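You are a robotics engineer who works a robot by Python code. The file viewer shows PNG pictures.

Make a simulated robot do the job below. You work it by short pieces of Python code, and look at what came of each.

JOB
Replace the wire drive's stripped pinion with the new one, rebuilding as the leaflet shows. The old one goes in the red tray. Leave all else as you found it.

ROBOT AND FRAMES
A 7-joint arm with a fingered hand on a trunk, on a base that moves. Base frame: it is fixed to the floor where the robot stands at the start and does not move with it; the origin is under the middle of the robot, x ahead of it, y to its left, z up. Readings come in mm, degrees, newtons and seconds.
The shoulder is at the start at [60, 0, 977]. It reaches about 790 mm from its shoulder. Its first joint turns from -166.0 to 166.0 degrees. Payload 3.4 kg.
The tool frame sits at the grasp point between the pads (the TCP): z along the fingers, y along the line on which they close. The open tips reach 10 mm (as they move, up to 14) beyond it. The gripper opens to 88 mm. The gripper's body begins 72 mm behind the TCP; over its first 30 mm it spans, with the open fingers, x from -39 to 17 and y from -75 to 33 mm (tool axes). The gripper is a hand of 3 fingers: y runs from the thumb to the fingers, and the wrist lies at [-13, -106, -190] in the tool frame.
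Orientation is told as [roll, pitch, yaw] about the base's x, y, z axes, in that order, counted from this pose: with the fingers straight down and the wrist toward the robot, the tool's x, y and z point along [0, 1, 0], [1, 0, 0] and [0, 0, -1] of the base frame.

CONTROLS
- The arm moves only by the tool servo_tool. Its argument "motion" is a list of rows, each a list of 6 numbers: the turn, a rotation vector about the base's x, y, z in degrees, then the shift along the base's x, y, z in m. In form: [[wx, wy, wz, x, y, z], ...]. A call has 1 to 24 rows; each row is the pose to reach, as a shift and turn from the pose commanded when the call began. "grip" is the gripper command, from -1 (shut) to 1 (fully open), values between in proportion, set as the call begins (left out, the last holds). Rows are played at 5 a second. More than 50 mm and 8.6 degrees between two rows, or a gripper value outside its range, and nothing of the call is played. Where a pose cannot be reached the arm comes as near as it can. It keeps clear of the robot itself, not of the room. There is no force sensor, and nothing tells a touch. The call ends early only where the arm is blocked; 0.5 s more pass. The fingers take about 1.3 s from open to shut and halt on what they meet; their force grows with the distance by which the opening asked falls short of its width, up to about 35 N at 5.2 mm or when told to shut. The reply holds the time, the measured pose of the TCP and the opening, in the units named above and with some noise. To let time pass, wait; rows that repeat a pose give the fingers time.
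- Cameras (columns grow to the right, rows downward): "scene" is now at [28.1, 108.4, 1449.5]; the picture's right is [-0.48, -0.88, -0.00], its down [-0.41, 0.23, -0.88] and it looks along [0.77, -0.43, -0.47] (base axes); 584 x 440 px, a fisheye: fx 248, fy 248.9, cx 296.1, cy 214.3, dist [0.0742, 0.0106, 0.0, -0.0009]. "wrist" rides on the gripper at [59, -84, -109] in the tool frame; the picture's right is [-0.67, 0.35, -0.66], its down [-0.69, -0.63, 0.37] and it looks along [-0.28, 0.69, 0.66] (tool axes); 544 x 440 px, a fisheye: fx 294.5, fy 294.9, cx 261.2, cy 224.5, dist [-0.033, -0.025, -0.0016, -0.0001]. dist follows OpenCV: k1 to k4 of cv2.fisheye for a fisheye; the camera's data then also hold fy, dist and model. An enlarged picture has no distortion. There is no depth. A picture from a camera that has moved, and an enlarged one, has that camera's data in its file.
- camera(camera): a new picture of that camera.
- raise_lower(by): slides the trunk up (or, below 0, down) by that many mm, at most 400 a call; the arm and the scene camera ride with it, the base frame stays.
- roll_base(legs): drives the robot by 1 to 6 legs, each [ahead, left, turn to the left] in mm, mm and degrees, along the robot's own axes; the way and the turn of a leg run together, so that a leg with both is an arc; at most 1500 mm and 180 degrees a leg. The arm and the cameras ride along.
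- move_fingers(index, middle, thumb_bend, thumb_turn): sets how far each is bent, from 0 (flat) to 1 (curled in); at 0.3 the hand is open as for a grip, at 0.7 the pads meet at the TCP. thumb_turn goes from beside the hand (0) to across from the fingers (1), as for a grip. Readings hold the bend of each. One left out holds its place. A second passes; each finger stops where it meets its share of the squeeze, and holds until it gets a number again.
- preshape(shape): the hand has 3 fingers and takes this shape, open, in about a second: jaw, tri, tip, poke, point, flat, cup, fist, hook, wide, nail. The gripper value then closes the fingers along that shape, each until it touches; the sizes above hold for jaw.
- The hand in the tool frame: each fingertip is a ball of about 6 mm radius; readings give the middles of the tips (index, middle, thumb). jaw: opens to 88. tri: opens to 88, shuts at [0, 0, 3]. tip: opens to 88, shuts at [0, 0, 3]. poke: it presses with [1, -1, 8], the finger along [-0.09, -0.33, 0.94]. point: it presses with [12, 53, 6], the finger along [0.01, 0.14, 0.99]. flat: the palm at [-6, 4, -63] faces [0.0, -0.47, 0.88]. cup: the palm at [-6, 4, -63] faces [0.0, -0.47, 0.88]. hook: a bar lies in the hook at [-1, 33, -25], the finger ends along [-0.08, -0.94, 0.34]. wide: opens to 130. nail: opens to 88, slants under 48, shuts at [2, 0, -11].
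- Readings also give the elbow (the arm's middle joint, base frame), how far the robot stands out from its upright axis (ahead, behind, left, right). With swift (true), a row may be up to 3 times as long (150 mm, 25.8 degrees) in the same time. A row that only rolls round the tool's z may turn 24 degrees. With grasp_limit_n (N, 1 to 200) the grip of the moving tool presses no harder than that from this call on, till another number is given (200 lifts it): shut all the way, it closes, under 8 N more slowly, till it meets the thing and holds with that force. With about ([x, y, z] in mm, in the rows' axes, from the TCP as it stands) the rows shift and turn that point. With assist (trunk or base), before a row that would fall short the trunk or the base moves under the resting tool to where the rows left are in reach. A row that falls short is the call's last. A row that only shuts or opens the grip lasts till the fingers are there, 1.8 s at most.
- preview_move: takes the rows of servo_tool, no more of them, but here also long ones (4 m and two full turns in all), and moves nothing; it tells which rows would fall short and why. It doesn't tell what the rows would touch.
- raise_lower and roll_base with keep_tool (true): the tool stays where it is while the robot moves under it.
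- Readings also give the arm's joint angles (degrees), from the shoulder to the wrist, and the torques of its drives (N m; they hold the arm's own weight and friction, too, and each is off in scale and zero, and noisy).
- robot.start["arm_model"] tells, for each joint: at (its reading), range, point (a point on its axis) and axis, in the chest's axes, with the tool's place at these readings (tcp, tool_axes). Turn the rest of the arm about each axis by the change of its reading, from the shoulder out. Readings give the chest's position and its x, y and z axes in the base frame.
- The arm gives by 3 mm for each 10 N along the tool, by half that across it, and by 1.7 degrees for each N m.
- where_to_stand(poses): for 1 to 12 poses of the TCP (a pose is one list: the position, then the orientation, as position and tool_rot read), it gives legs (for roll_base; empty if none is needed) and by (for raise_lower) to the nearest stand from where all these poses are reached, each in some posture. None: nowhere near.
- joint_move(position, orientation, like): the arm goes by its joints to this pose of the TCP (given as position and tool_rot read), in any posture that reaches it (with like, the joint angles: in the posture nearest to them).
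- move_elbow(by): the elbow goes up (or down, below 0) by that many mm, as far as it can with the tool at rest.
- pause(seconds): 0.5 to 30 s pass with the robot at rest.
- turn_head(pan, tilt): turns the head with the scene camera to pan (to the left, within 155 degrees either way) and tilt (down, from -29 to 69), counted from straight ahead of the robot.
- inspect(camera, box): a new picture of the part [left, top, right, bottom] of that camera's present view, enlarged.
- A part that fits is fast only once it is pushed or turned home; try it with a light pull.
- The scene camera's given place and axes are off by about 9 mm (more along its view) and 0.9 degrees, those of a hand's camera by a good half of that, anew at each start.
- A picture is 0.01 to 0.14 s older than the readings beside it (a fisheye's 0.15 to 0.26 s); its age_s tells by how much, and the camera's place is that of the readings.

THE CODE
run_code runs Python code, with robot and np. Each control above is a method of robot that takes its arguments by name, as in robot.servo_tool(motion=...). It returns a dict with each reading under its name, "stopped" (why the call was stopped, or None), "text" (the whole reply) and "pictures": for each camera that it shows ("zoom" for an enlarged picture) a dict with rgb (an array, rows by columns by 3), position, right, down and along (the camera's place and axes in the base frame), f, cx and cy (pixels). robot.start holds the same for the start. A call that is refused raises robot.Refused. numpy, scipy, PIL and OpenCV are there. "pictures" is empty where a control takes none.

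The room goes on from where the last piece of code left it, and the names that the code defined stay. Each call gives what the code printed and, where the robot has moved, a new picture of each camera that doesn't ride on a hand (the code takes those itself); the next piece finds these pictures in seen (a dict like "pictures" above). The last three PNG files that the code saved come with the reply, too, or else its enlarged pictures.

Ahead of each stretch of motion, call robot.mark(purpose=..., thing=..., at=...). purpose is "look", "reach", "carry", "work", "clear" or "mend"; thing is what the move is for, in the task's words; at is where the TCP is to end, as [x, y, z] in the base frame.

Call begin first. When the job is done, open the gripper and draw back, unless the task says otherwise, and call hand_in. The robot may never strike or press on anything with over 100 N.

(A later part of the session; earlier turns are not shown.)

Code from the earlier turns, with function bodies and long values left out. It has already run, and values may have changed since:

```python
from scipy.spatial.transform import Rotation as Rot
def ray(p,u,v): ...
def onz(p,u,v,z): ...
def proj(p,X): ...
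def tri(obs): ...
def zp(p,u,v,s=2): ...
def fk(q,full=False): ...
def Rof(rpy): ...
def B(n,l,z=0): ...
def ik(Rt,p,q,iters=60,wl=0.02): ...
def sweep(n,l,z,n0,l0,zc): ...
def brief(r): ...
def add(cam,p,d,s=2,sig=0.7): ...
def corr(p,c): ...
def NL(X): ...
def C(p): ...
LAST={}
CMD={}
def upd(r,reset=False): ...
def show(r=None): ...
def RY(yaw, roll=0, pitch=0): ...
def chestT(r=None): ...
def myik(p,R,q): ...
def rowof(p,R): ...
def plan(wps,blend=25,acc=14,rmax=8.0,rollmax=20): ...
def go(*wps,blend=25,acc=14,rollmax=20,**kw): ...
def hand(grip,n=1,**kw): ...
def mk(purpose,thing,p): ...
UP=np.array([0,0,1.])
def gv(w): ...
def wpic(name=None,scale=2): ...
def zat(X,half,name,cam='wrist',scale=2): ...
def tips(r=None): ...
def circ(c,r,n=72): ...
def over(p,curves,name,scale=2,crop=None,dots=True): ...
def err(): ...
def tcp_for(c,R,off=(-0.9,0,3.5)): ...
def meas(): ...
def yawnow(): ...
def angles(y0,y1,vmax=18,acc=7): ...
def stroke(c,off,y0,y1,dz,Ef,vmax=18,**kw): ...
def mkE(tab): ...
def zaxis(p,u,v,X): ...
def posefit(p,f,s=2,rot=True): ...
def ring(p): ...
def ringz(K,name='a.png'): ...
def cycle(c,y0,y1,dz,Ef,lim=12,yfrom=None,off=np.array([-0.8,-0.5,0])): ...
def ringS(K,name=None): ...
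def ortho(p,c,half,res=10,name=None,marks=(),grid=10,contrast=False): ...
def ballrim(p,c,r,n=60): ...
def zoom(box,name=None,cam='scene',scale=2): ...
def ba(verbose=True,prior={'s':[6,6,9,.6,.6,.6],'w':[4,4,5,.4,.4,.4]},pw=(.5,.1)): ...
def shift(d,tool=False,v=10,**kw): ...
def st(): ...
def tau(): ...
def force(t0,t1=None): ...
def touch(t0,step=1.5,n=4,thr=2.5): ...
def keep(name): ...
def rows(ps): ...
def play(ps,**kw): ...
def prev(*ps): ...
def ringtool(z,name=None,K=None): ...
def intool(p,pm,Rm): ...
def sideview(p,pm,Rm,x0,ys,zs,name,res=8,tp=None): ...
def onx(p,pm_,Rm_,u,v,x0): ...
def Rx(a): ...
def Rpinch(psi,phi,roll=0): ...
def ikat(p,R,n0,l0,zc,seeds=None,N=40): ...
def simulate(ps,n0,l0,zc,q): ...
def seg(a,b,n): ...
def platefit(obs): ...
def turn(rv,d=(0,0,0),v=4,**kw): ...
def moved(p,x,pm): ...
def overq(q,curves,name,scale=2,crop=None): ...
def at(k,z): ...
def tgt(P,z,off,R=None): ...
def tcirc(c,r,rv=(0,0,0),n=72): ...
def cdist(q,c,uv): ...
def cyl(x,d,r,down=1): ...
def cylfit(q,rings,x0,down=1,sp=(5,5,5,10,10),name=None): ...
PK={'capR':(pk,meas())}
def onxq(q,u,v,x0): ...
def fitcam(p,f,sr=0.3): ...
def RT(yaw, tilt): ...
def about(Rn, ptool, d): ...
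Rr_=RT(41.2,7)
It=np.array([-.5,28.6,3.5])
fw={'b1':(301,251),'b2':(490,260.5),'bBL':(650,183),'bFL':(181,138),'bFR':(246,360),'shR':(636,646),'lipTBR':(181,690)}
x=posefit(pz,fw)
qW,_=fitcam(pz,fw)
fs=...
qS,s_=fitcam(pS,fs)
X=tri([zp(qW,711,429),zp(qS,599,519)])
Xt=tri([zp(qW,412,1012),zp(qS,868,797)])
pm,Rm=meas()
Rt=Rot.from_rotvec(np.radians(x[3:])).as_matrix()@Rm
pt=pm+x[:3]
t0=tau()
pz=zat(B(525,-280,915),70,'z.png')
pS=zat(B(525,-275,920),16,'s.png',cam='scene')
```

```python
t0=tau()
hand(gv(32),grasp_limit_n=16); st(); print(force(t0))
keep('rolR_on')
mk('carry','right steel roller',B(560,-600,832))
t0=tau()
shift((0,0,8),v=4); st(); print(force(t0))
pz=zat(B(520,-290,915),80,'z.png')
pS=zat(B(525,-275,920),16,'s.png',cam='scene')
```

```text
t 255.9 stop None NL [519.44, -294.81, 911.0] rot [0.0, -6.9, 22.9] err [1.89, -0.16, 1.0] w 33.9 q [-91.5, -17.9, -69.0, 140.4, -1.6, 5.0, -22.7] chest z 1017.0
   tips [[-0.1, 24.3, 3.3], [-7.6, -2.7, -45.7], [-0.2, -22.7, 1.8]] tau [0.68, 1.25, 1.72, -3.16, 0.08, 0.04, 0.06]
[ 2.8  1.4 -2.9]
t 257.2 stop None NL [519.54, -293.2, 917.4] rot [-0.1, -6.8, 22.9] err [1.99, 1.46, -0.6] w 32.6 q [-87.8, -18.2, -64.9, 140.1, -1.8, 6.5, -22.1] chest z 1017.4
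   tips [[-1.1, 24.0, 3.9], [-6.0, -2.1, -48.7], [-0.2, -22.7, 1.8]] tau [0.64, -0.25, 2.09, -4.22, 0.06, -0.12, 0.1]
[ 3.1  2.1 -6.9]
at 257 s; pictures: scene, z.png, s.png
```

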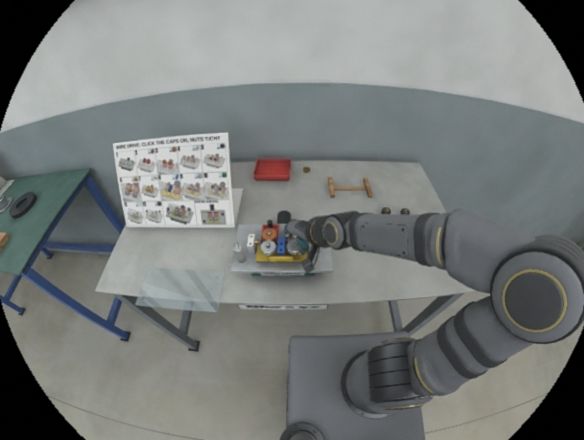

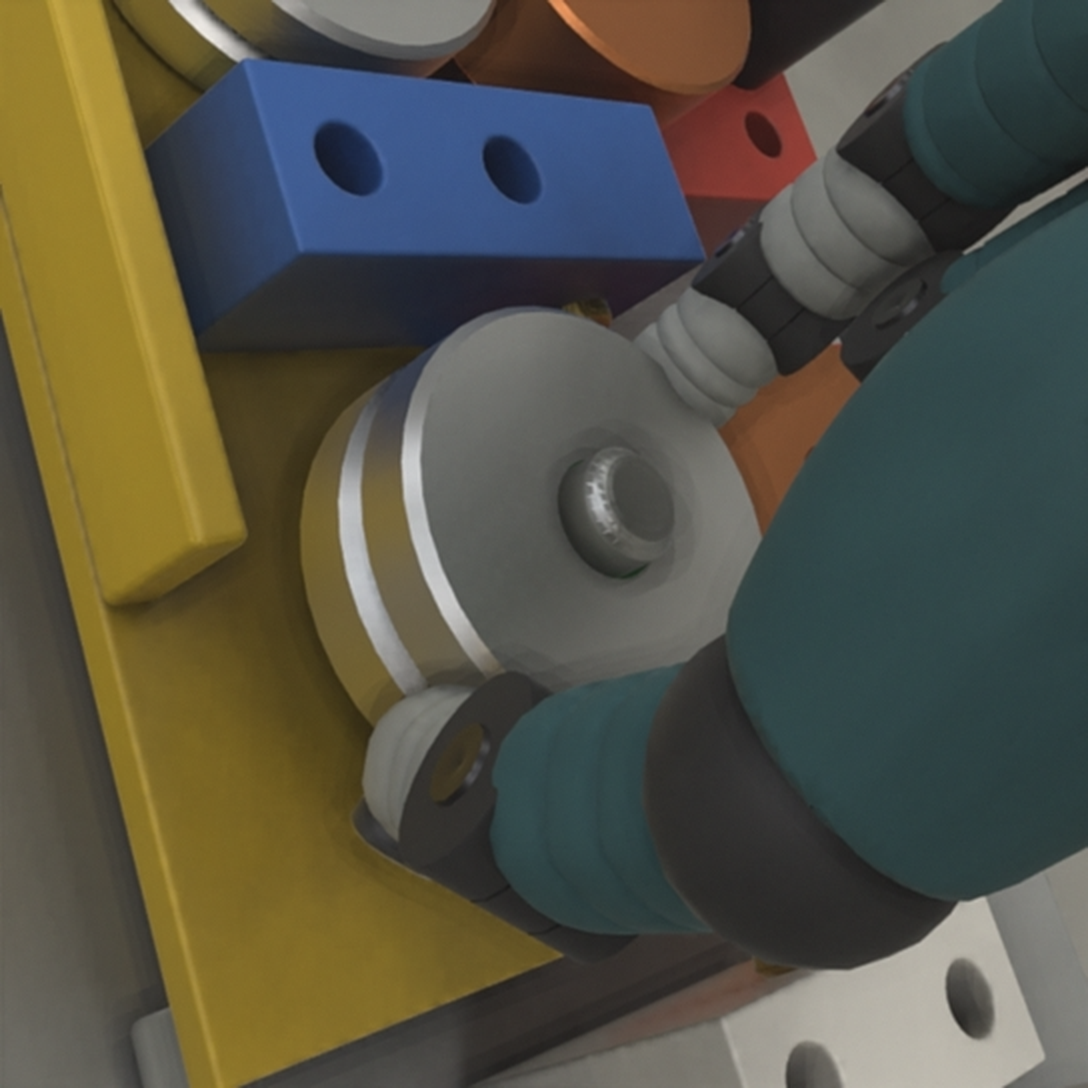

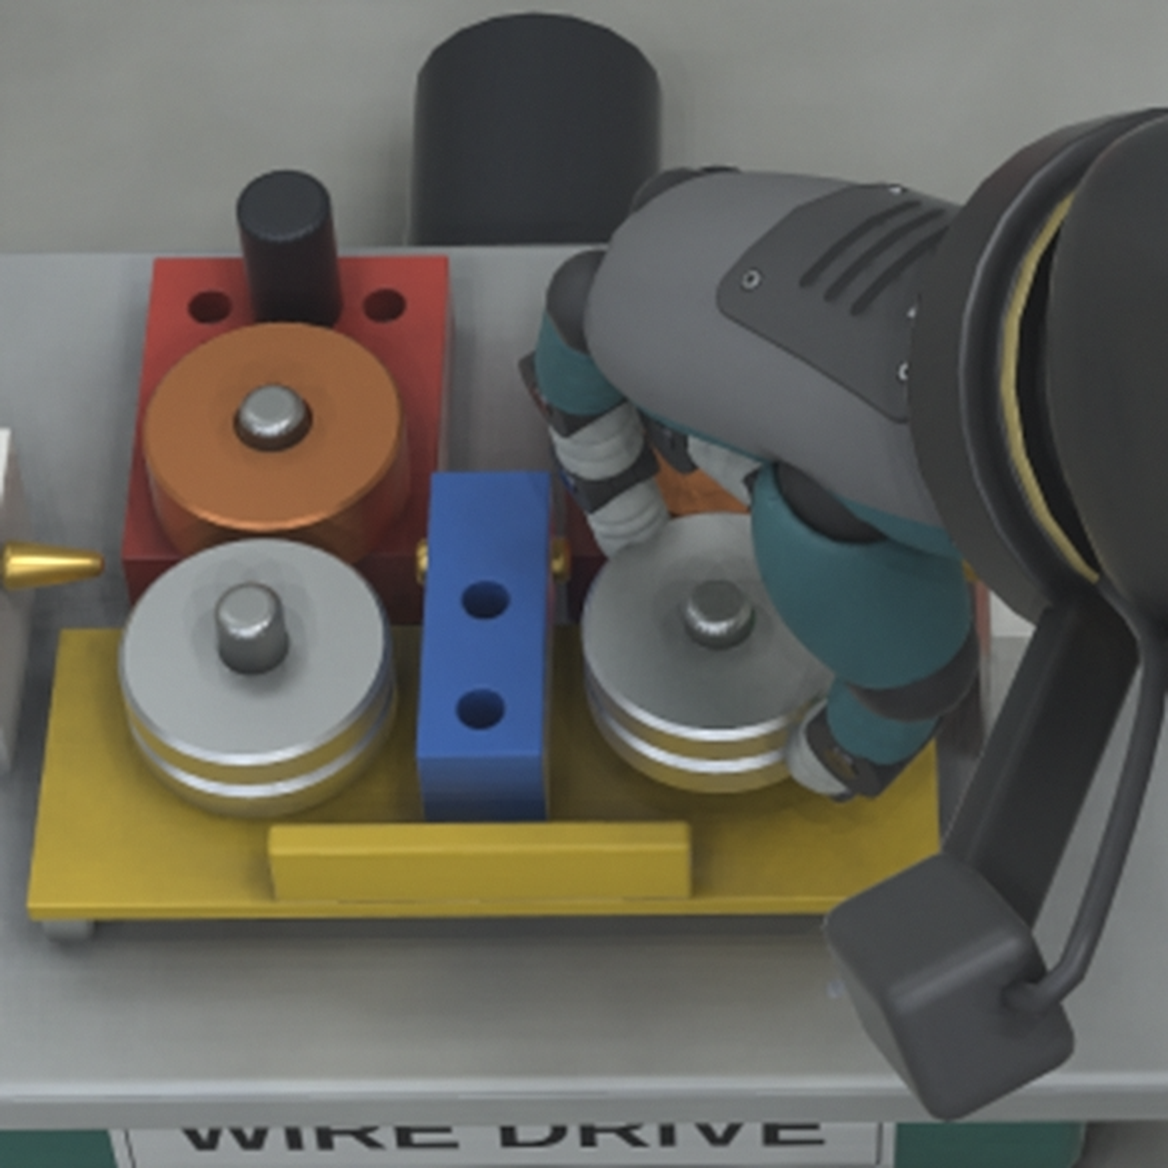

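```python
go((CMD['p']+B(1.0,0.8,8),Rr_,6),(CMD['p']+B(1.2,1.0,30),Rr_,8),blend=2); st(); print(force(t0))
pz=zat(meas()[0],70,'z.png')
pS=zat(B(525,-275,930),16,'s.png',cam='scene')
```

```text
t 258.9 stop None NL [519.69, -293.99, 949.9] rot [-0.1, -6.8, 22.9] err [0.95, -0.33, 1.9] w 33.7 q [-76.6, -19.9, -52.4, 137.4, -3.6, 13.1, -18.4] chest z 1017.4
   tips [[0.2, 22.6, 3.4], [-6.0, -2.1, -48.7], [-0.5, -24.5, 3.3]] tau [0.24, -0.63, 1.65, -5.44, 0.18, -0.62, 0.09]
[ 0.2  0.7 -6.3]
at 259 s; pictures: scene, z.png, s.png
```

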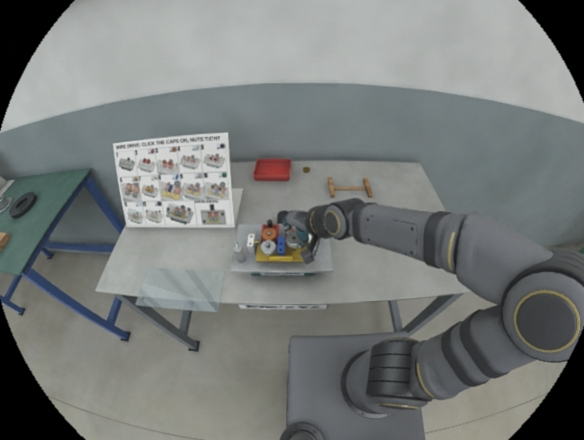

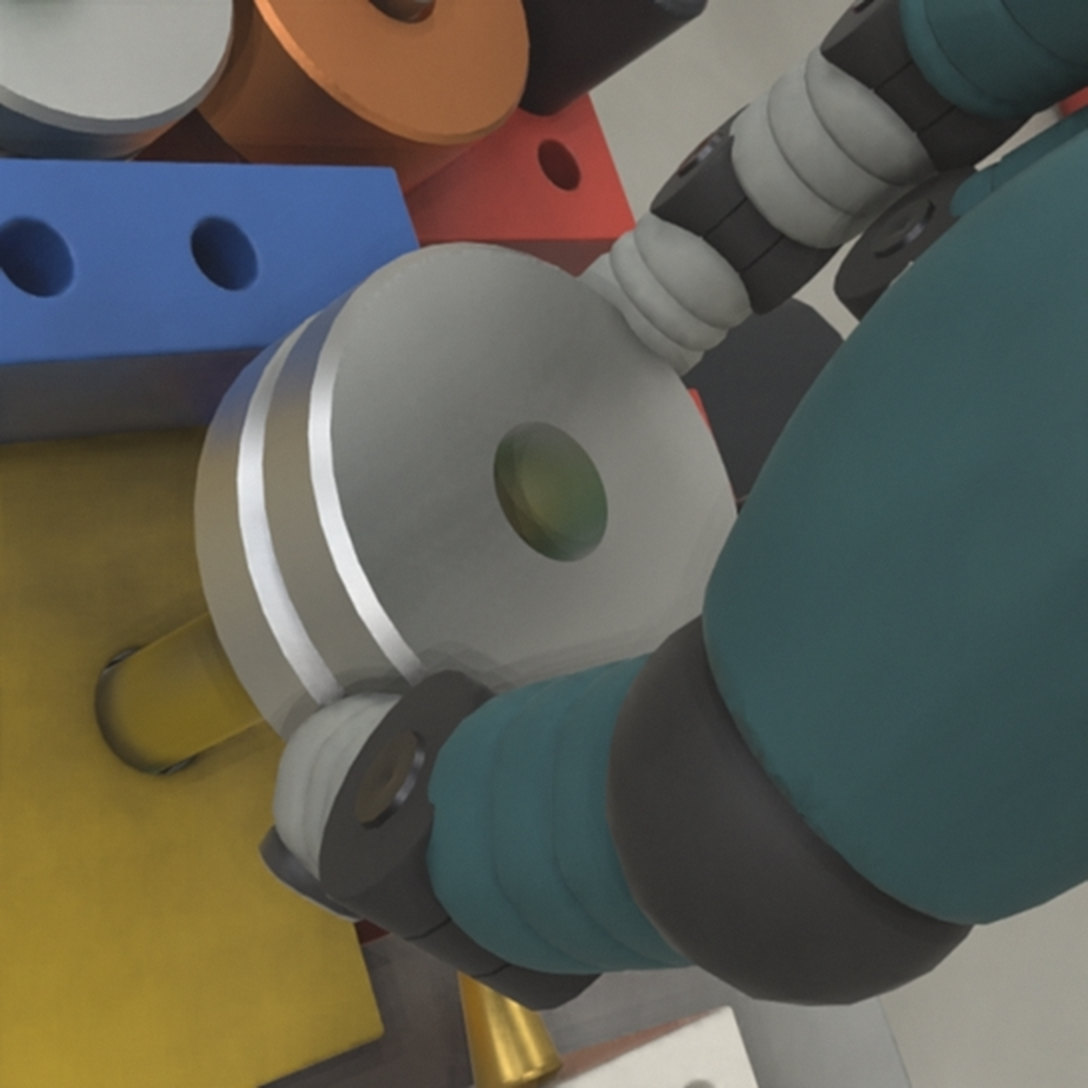

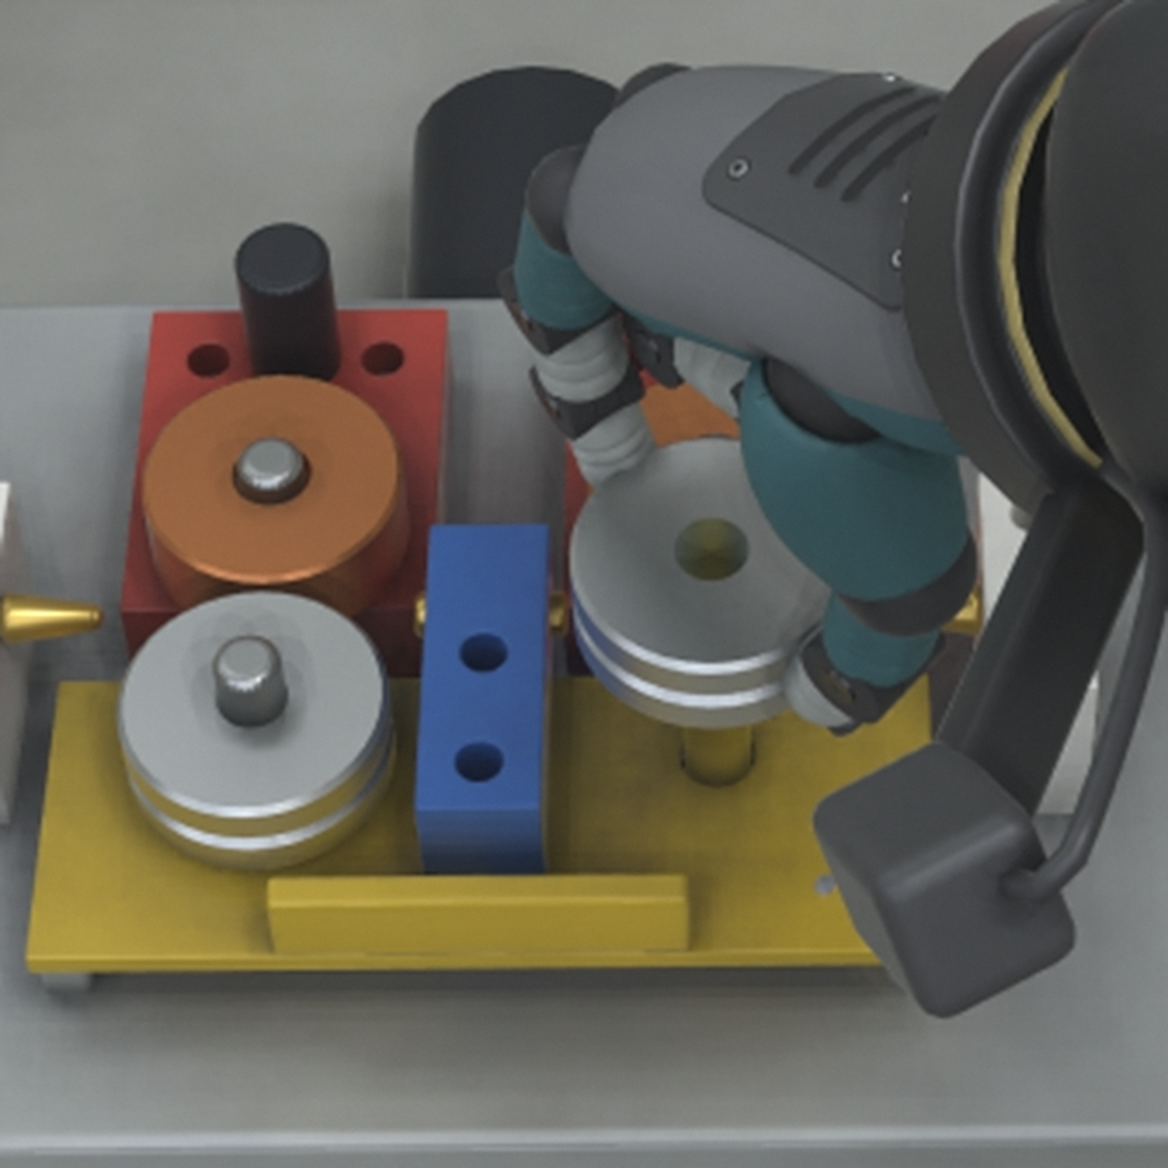

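```python
Rp=RT(20,4); Pc=B(560,-620,835.5)
mk('carry','right steel roller',Pc)
go((B(522,-330,975),Rr_,40),(B(530,-430,975),RT(35,6),48),(B(560,-620,890),Rp,48),(Pc,Rp,22),blend=30)
st(); t0=tau()
pz=zat(meas()[0],70,'z.png')
pS=zat(meas()[0],14,'s.png',cam='scene')
```

```text
t 262.2 stop None NL [561.78, -619.33, 836.3] rot [0.3, -4.0, 1.5] err [1.78, 0.67, 0.8] w 32.3 q [-80.5, -46.8, -109.9, 124.0, -23.6, 16.7, -43.9] chest z 1015.2
   tips [[-0.8, 22.8, 3.4], [-6.0, -2.1, -48.7], [-0.5, -24.5, 3.3]] tau [0.37, 7.39, 4.65, -2.86, 0.21, -0.48, 0.11]
at 262 s; pictures: scene, z.png, s.png
```

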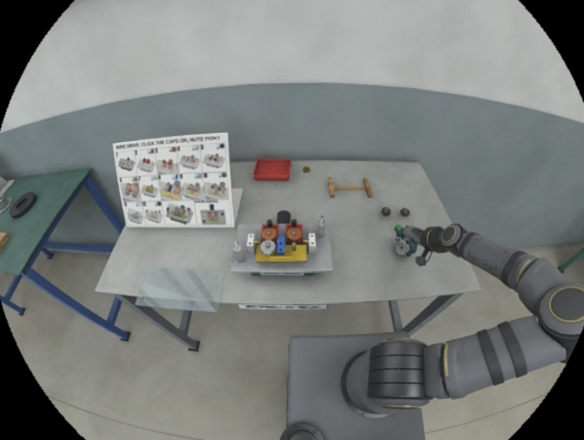

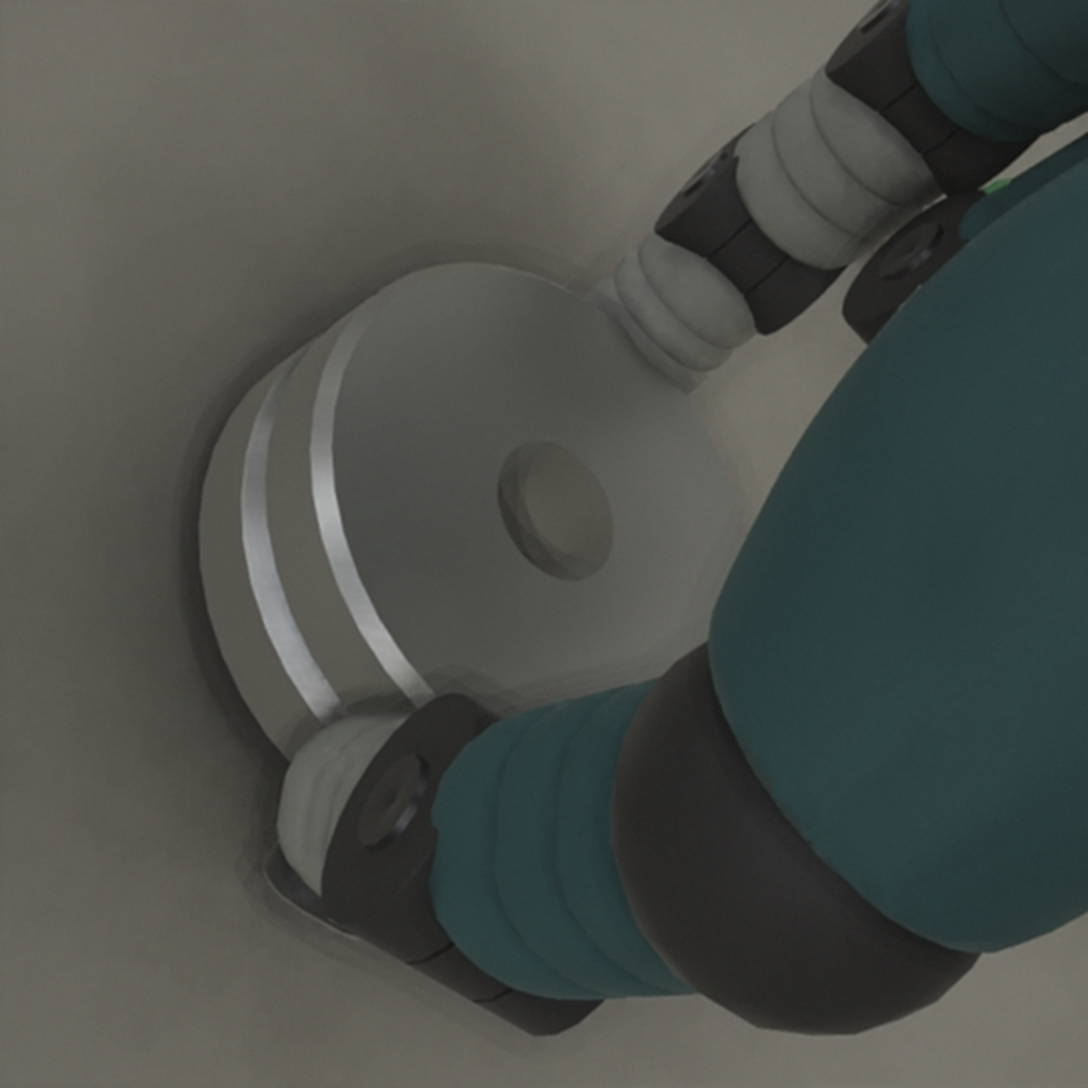

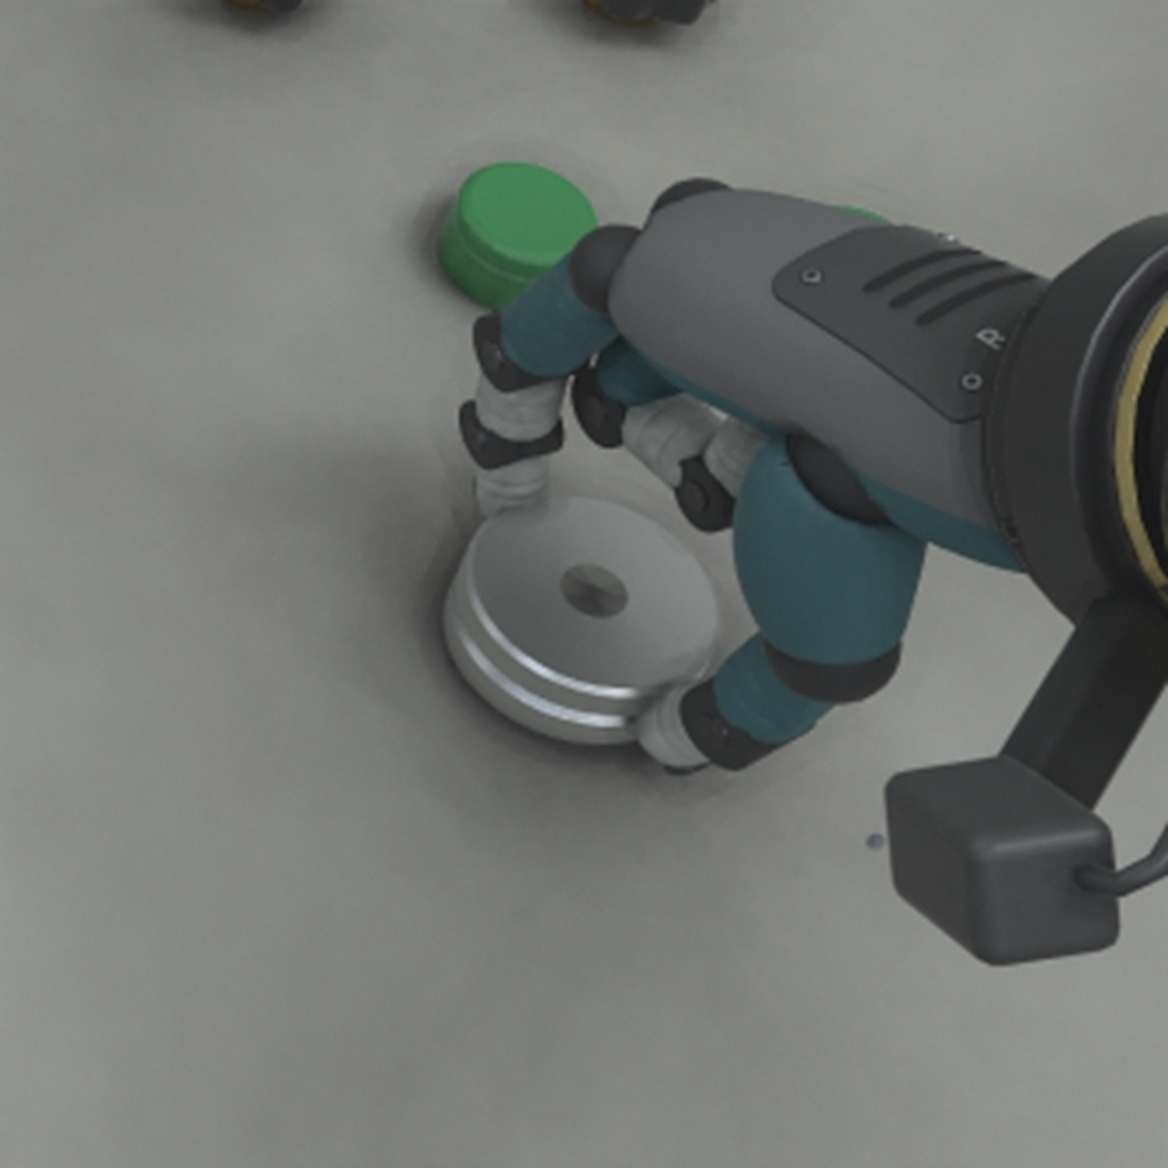

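```python
shift((0,0,-1.5),v=2)
touch(t0,1.2,3,2.0)
keep('rolR')
mk('clear','right steel roller',CMD['p']+UP*60)
hand(gv(47)); st()
pk=zat(meas()[0],70,'b.png'); PK['rolR']=(pk,meas())
Rl_=RT(-39.3,5.5)
def forTip(P,R,t=It): return P-R@t
eo=B(1.0,0.3,0.6)   # true minus commanded, as seen at the right roller
Hl=forTip(B(539.5,-241.3,923),Rl_)-eo
p0=CMD['p'].copy()
play(plan([(p0+UP*25,Rp,15)],25,14))
mk('reach','left steel roller',Hl)
go((B(555,-600,920),RT(15,4),48),(B(525,-400,992),RT(-15,5),48),(Hl+UP*55,Rl_,45),(Hl,Rl_,18),blend=30)
st()
pz=zat(B(525,-238,915),70,'z.png')
pS=zat(B(525,-245,920),16,'s.png',cam='scene')
```

```text
z 834.1 NL [ 560.6 -620.3] err [ 0.6 -0.3  1.3] F [-0.1  0.2  0.7] 33.7
   z 833.8 NL [ 560.4 -620.4] err [ 0.4 -0.4  2.2] F [1.  0.1 0.4] 34.0
   z 833.6 NL [ 560.3 -620.5] err [ 0.3 -0.5  3.2] F [-0.8 -0.1  4.7] 34.0
t 266.1 stop None NL [561.05, -619.67, 831.8] rot [0.3, -3.8, 1.3] err [1.05, 0.33, 1.4] w 47.9 q [-81.4, -47.1, -110.9, 123.9, -23.9, 16.2, -43.9] chest z 1015.2
   tips [[0.0, 28.9, 3.2], [-7.2, -4.2, -40.9], [-0.2, -31.9, 3.2]] tau [0.6, 7.18, 3.77, -2.55, 0.08, -0.13, 0.07]
t 271.4 stop None NL [517.17, -222.67, 925.4] rot [-0.3, -5.5, -57.6] err [0.65, 0.3, 2.26] w 47.6 q [-22.4, 21.5, 37.6, 107.4, -57.9, 75.2, 124.1] chest z 1016.4
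   tips [[0.0, 28.9, 3.2], [-7.8, -3.4, -39.8], [0.8, -31.1, 3.3]] tau [0.74, -7.3, 1.22, -4.08, -0.38, 0.18, 0.05]
at 271 s; pictures: scene, b.png, z.png, s.png
```

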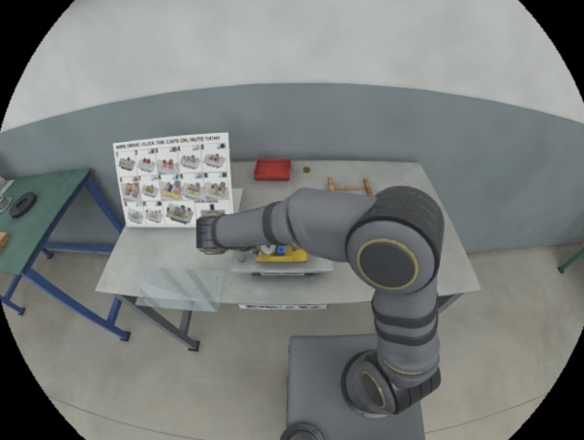

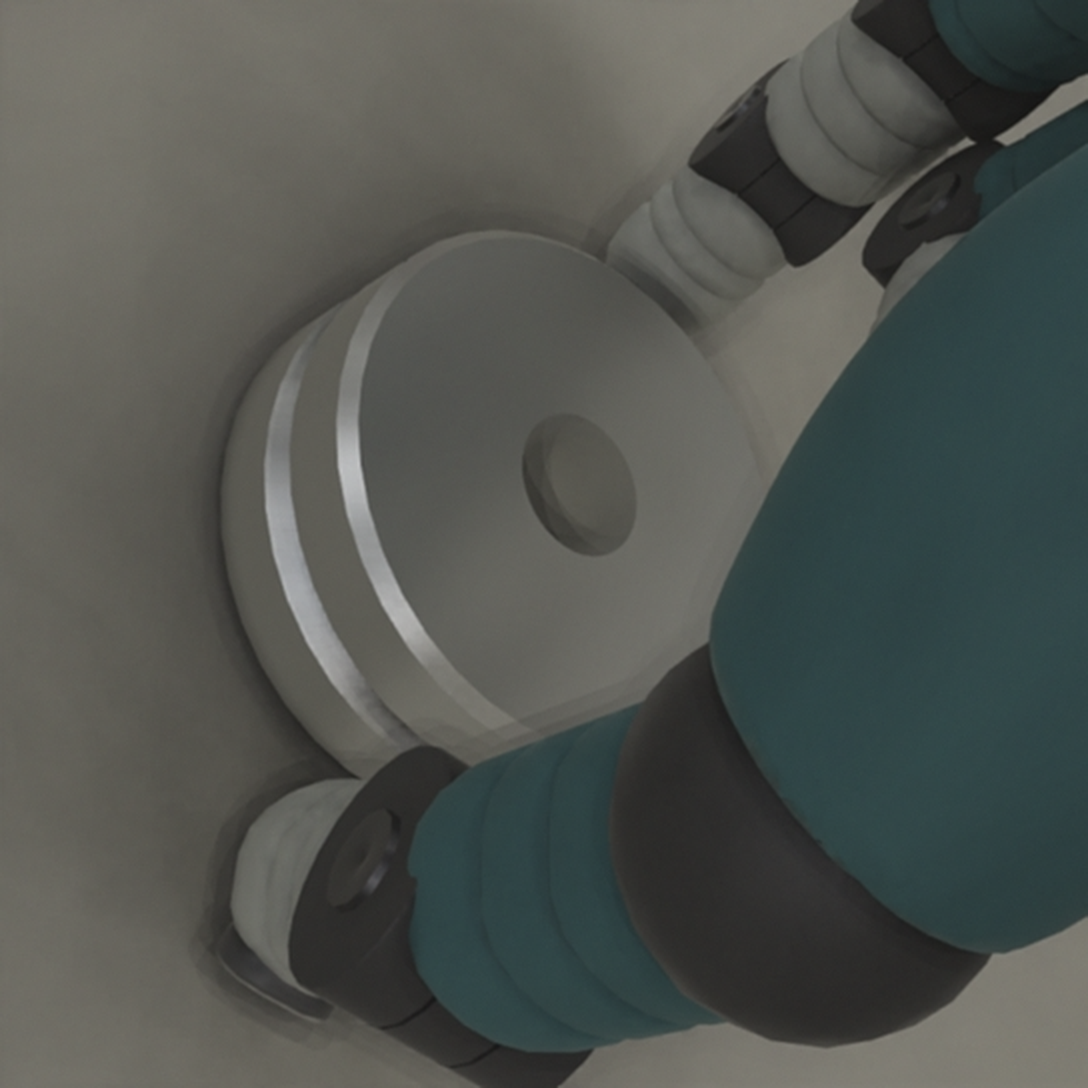

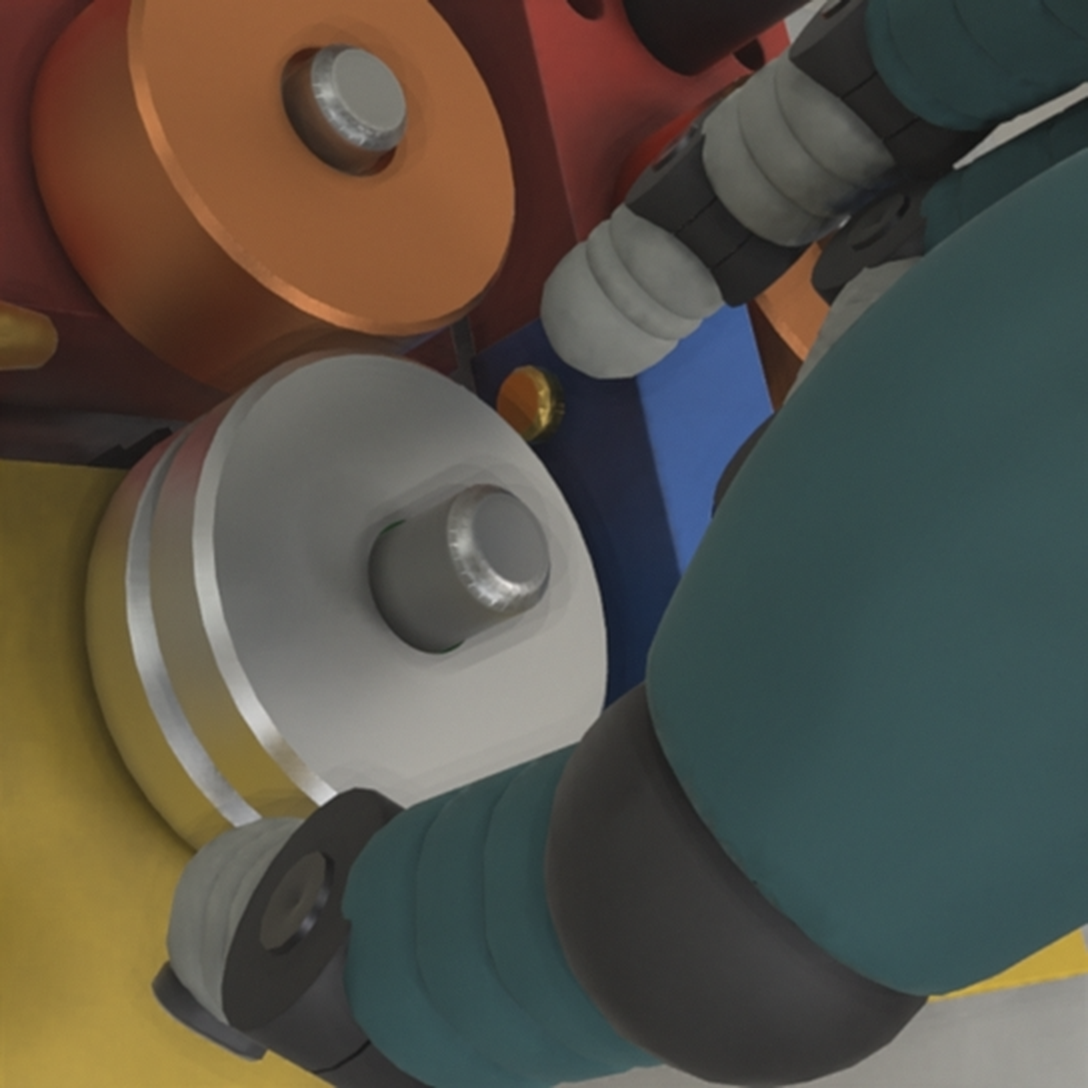

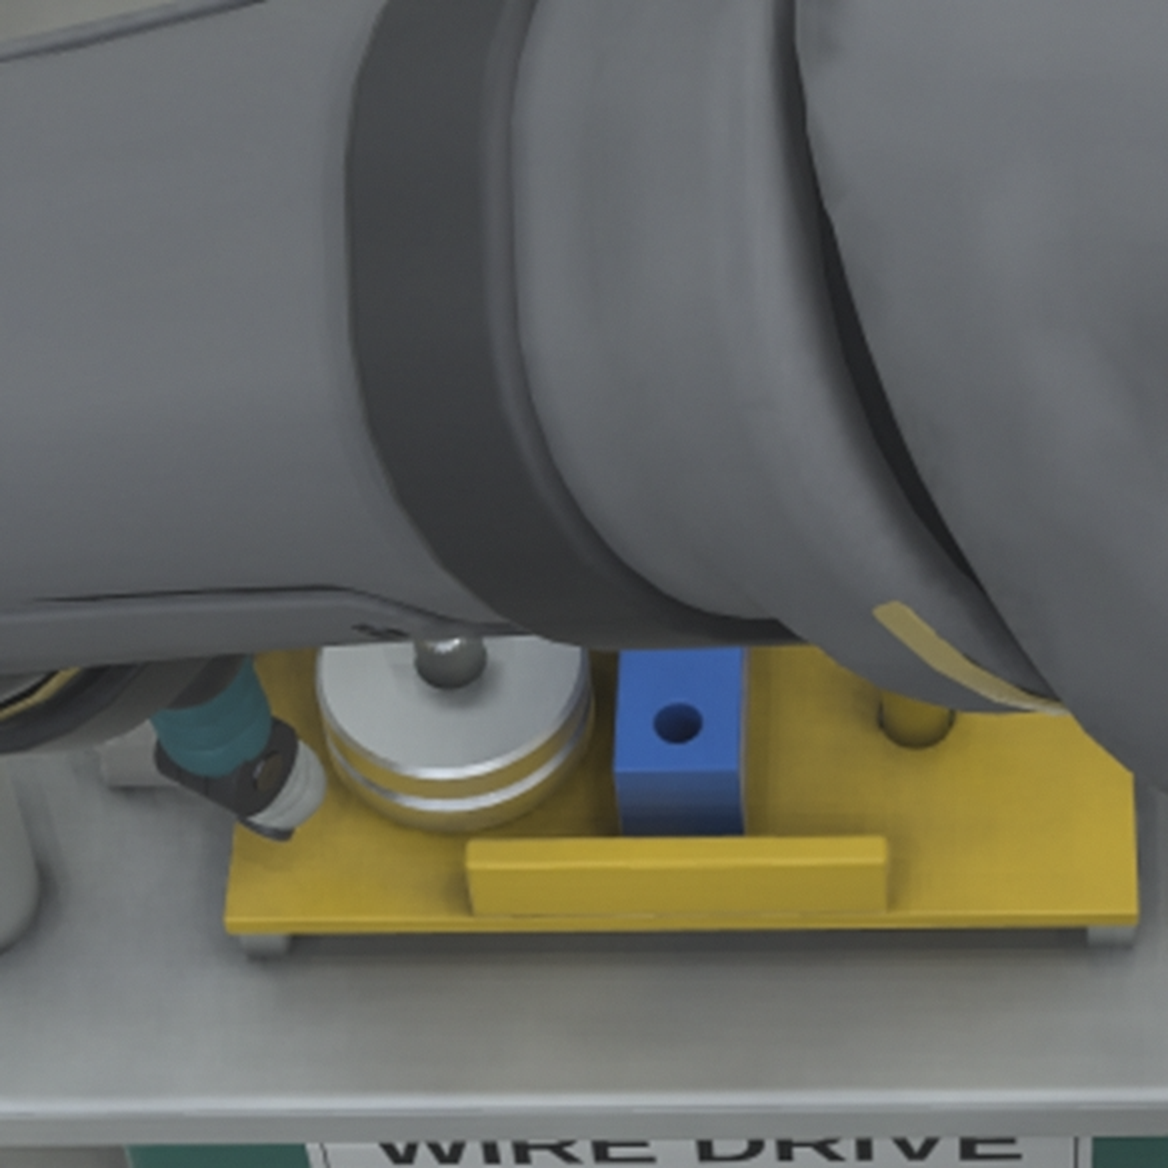

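```python
DT=np.mean([np.linalg.norm(X[0]-qW['position'])]); print(DT)
pzt=pz
pz=zat(B(522,-228,912),125,'z.png')
```

```text
173.21131769098056
at 271 s; pictures: z.png
```

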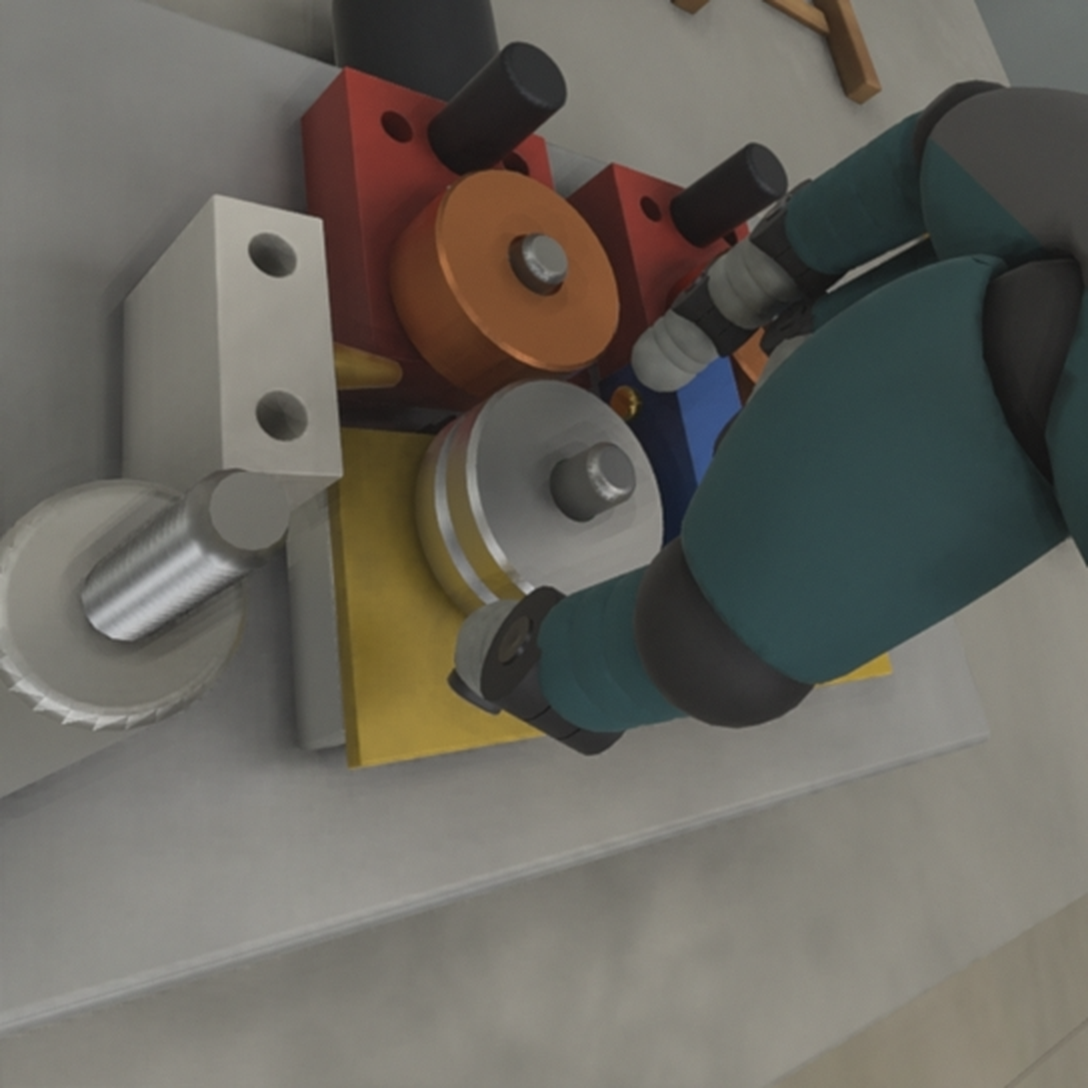

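```python
fw={'wL1':(282,415),'wL2':(272.5,255),'rLL':(397,125),'pL':(547,256),'shL':(615,467),'yFL':(360,766),'rRL':(651,208),'s1':(249,510),'yFR':(891,670)}
x=posefit(pz,fw); qW=moved(pz,x,meas()[0])
o,d=ray(*zp(qW,663,360)); print(NL(o+d/np.linalg.norm(d)*DT))
pm,Rm=meas(); Rt=Rot.from_rotvec(np.radians(x[3:])).as_matrix()@Rm; pt=pm+x[:3]
print('reading tips true',[NL(pt+Rt@np.array(t)) for t in LAST['fingertips']], NL(pt+Rt@np.array([0.3,28.5,4.2])))
fs={'b1':(678,723),'bFL':(614,770),'bFR':(741,768),'lipTBL':(467,840),'lipTBR':(886,836),'yFL':(224,920),'yFR':(1138,914)}
qS,s_=fitcam(pS,fs)
print(proj(qS,pt+Rt@np.array(LAST['fingertips'][2]))*2)
```

```text
true-reading [-0.71, 0.41, -0.24] [-0.04, -0.03, -0.02] res [0.2, -0.6, -0.2, -0.7, -0.5, 0.1, -0.1, 0.7, 0.0, 0.5, 1.0, -0.5, -0.2, -0.3, -0.2, 0.3, -0.0, 0.6]
[ 538.8 -239.   923.9]
reading tips true [array([ 538.9, -240.7,  924.8]), array([ 506.1, -223.5,  964.5]), array([ 493.3, -202.2,  918.9])] [ 538.9 -240.3  923.7]
[[279.3 782.8]]
at 271 s; pictures: none, as the robot has not moved
```

```python
t0=tau()
go((CMD['p']+B(0.7,-1.3,-4),Rl_,5),(CMD['p']+B(0.7,-1.3,-13.2),Rl_,4),blend=1)
st(); print(force(t0))
pz=zat(B(522,-228,912),110,'z.png')
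```

```text
t 272.5 stop None NL [519.54, -223.47, 911.2] rot [-0.3, -5.5, -57.6] err [2.32, 0.8, 1.26] w 47.6 q [-22.9, 23.1, 36.8, 108.4, -59.3, 74.0, 126.1] chest z 1016.4
   tips [[0.0, 28.9, 3.2], [-7.8, -3.4, -39.8], [0.8, -31.1, 3.3]] tau [0.64, -6.44, 1.11, -4.03, -0.19, 0.13, 0.04]
[ 0.1 -0.   1.3]
at 272 s; pictures: scene, z.png
```

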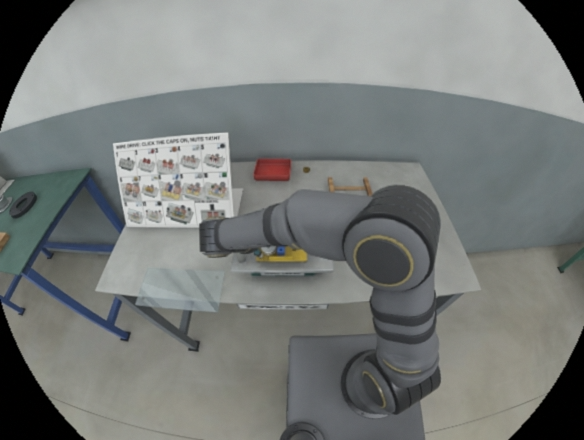

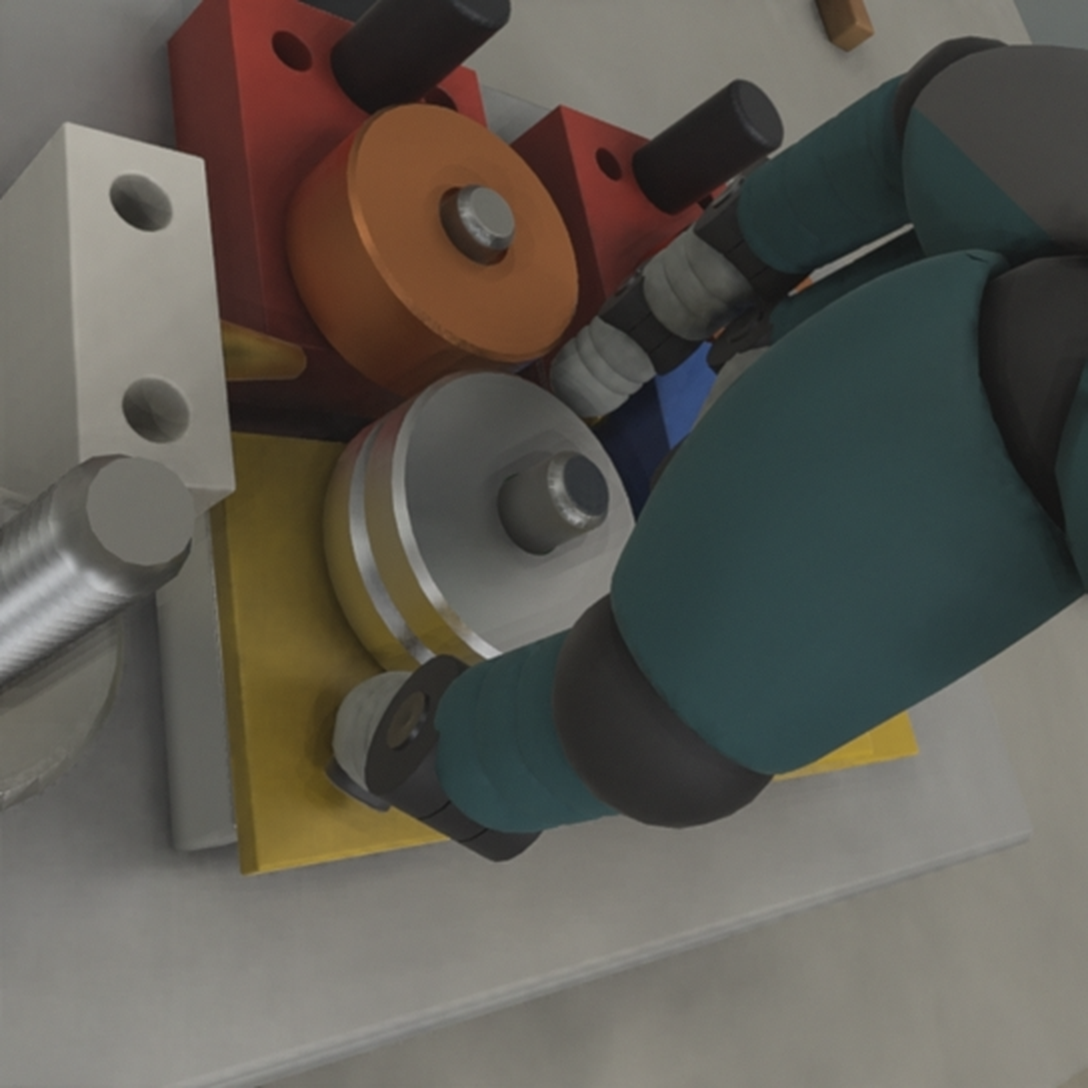

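```python
fw={'wL1':(156,409),'wL2':(141,202),'rLL':(292,50),'pL':(491,211),'shL':(586,487),'yFL':(258,870),'rRL':(609,164),'s1':(140,512),'yFR':(917,752)}
x=posefit(pz,fw); pm,Rm=meas(); Rt=Rot.from_rotvec(np.radians(x[3:])).as_matrix()@Rm; pt=pm+x[:3]
c=Rt.T@(at('capL',908)-pt); print('roller centre in tool',c,[NL(pt+Rt@np.array(t)) for t in LAST['fingertips']])
assert abs(c[0])<2.0
t0=tau()
hand(gv(32),grasp_limit_n=16); st(); print(force(t0))
keep('rolL_on')
mk('carry','left steel roller',B(555,-700,833))
go((CMD['p']+B(0.5,-0.4,10),Rl_,5),(CMD['p']+B(0.5,-0.4,38),Rl_,8),blend=2); st(); print(force(t0))
pz=zat(meas()[0],70,'z.png')
```

```text
true-reading [-1.64, -0.51, 1.67] [-0.02, 0.13, -0.04] res [0.4, -0.6, 0.1, -0.8, -0.0, -0.6, -0.7, 2.5, -1.0, -0.9, 1.0, 0.5, 0.2, -0.7, -0.1, 0.1, 0.1, 0.5]
roller centre in tool [0.5 0.2 4.9] [array([ 540.4, -242.4,  912.4]), array([ 507.6, -225.3,  952.2]), array([ 494.7, -203.9,  906.6])]
t 274.0 stop None NL [519.13, -223.82, 910.8] rot [-0.3, -5.4, -57.6] err [1.9, 0.45, 0.86] w 32.9 q [-22.8, 23.0, 36.8, 108.5, -59.2, 73.9, 126.1] chest z 1016.4
   tips [[0.1, 21.6, 3.0], [-7.6, -3.3, -45.8], [0.6, -24.4, 2.8]] tau [0.04, -7.0, 1.82, -3.98, -0.25, 0.08, 0.08]
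[ 0.9 -0.8 -1.3]
t 275.9 stop None NL [518.97, -225.24, 948.9] rot [-0.3, -5.5, -57.6] err [1.24, -0.57, 0.96] w 33.3 q [-21.6, 18.4, 37.7, 106.2, -55.4, 76.5, 120.1] chest z 1016.3
   tips [[0.2, 21.9, 3.9], [-6.7, -1.0, -49.1], [0.7, -24.8, 3.0]] tau [0.4, -7.32, 1.13, -5.05, -0.63, 0.35, 0.1]
[-0.3  0.  -3.2]
at 276 s; pictures: scene, z.png
```

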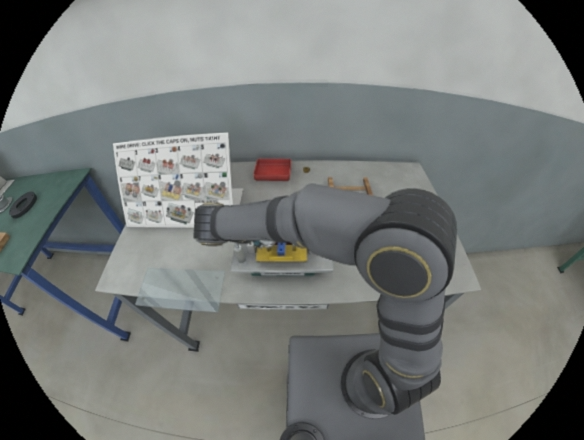

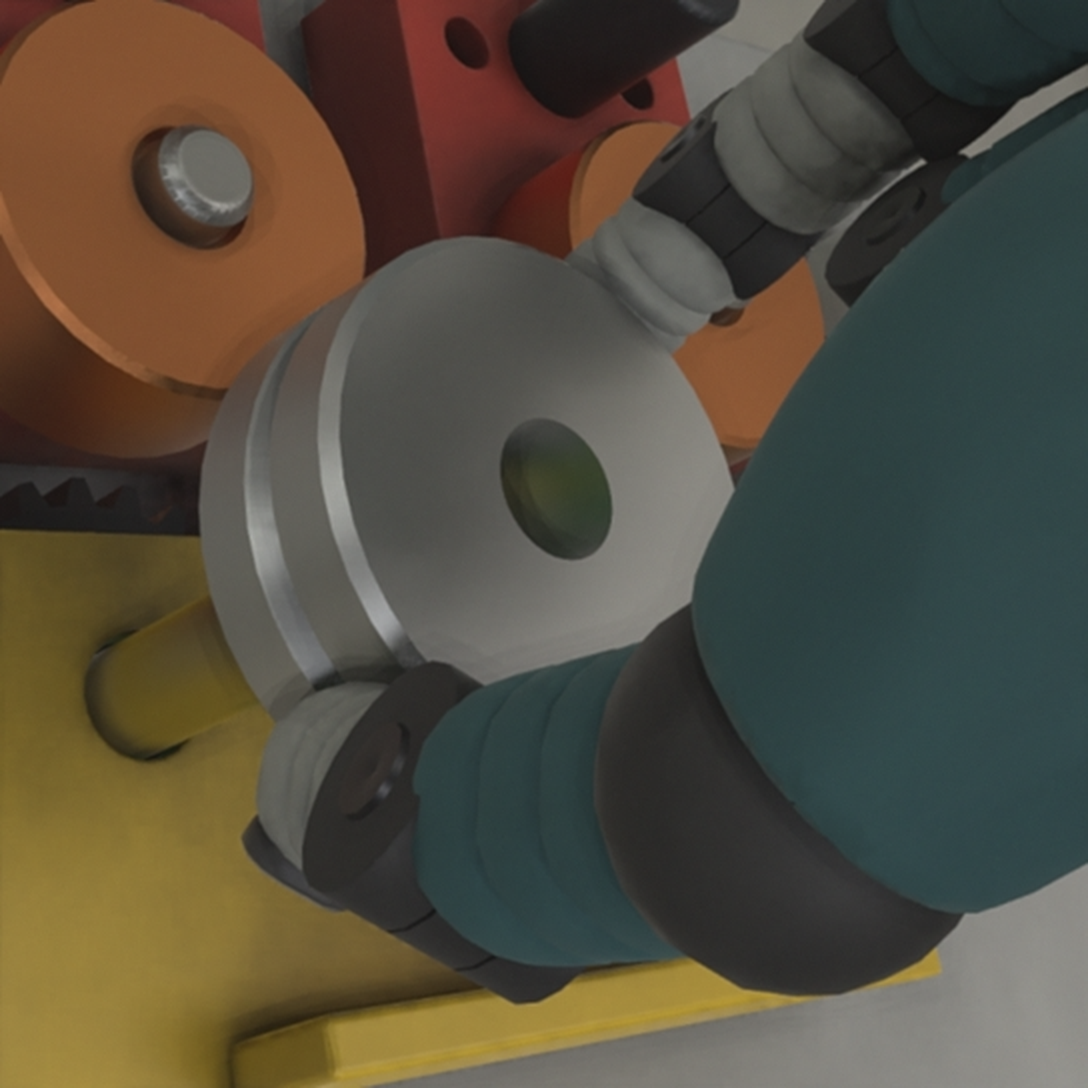

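```python
Rp=RT(15,3.5); Pc=B(555,-700,834.0)
mk('carry','left steel roller',Pc)
go((B(520,-270,978),RT(-35,5.5),40),(B(528,-430,978),RT(-15,5),48),(B(555,-700,900),Rp,48),(Pc,Rp,22),blend=30)
st(); t0=tau()
touch(t0,1.5,4,2.0)
pz=zat(meas()[0],70,'z.png')
```

```text
t 280.7 stop None NL [555.77, -700.52, 837.6] rot [0.2, -3.3, -3.4] err [0.77, -0.52, 3.6] w 33.4 q [-77.6, -52.1, -112.5, 113.4, -23.6, 24.1, -48.8] chest z 1017.0
   tips [[-0.5, 21.8, 3.7], [-6.7, -1.0, -49.1], [0.0, -25.3, 2.9]] tau [0.48, 8.26, 5.36, -2.91, 0.29, -0.38, 0.08]
   z 833.7 NL [ 555.9 -699.4] err [0.9 0.6 1.2] F [-0.   0.1 -0. ] 33.2
   z 832.3 NL [ 556.1 -699.1] err [1.1 0.9 1.3] F [-0.3 -0.1  0.9] 33.3
   z 831.8 NL [ 556.1 -699.2] err [1.1 0.8 2.3] F [0.1 0.5 4.1] 33.0
at 283 s; pictures: scene, z.png
```

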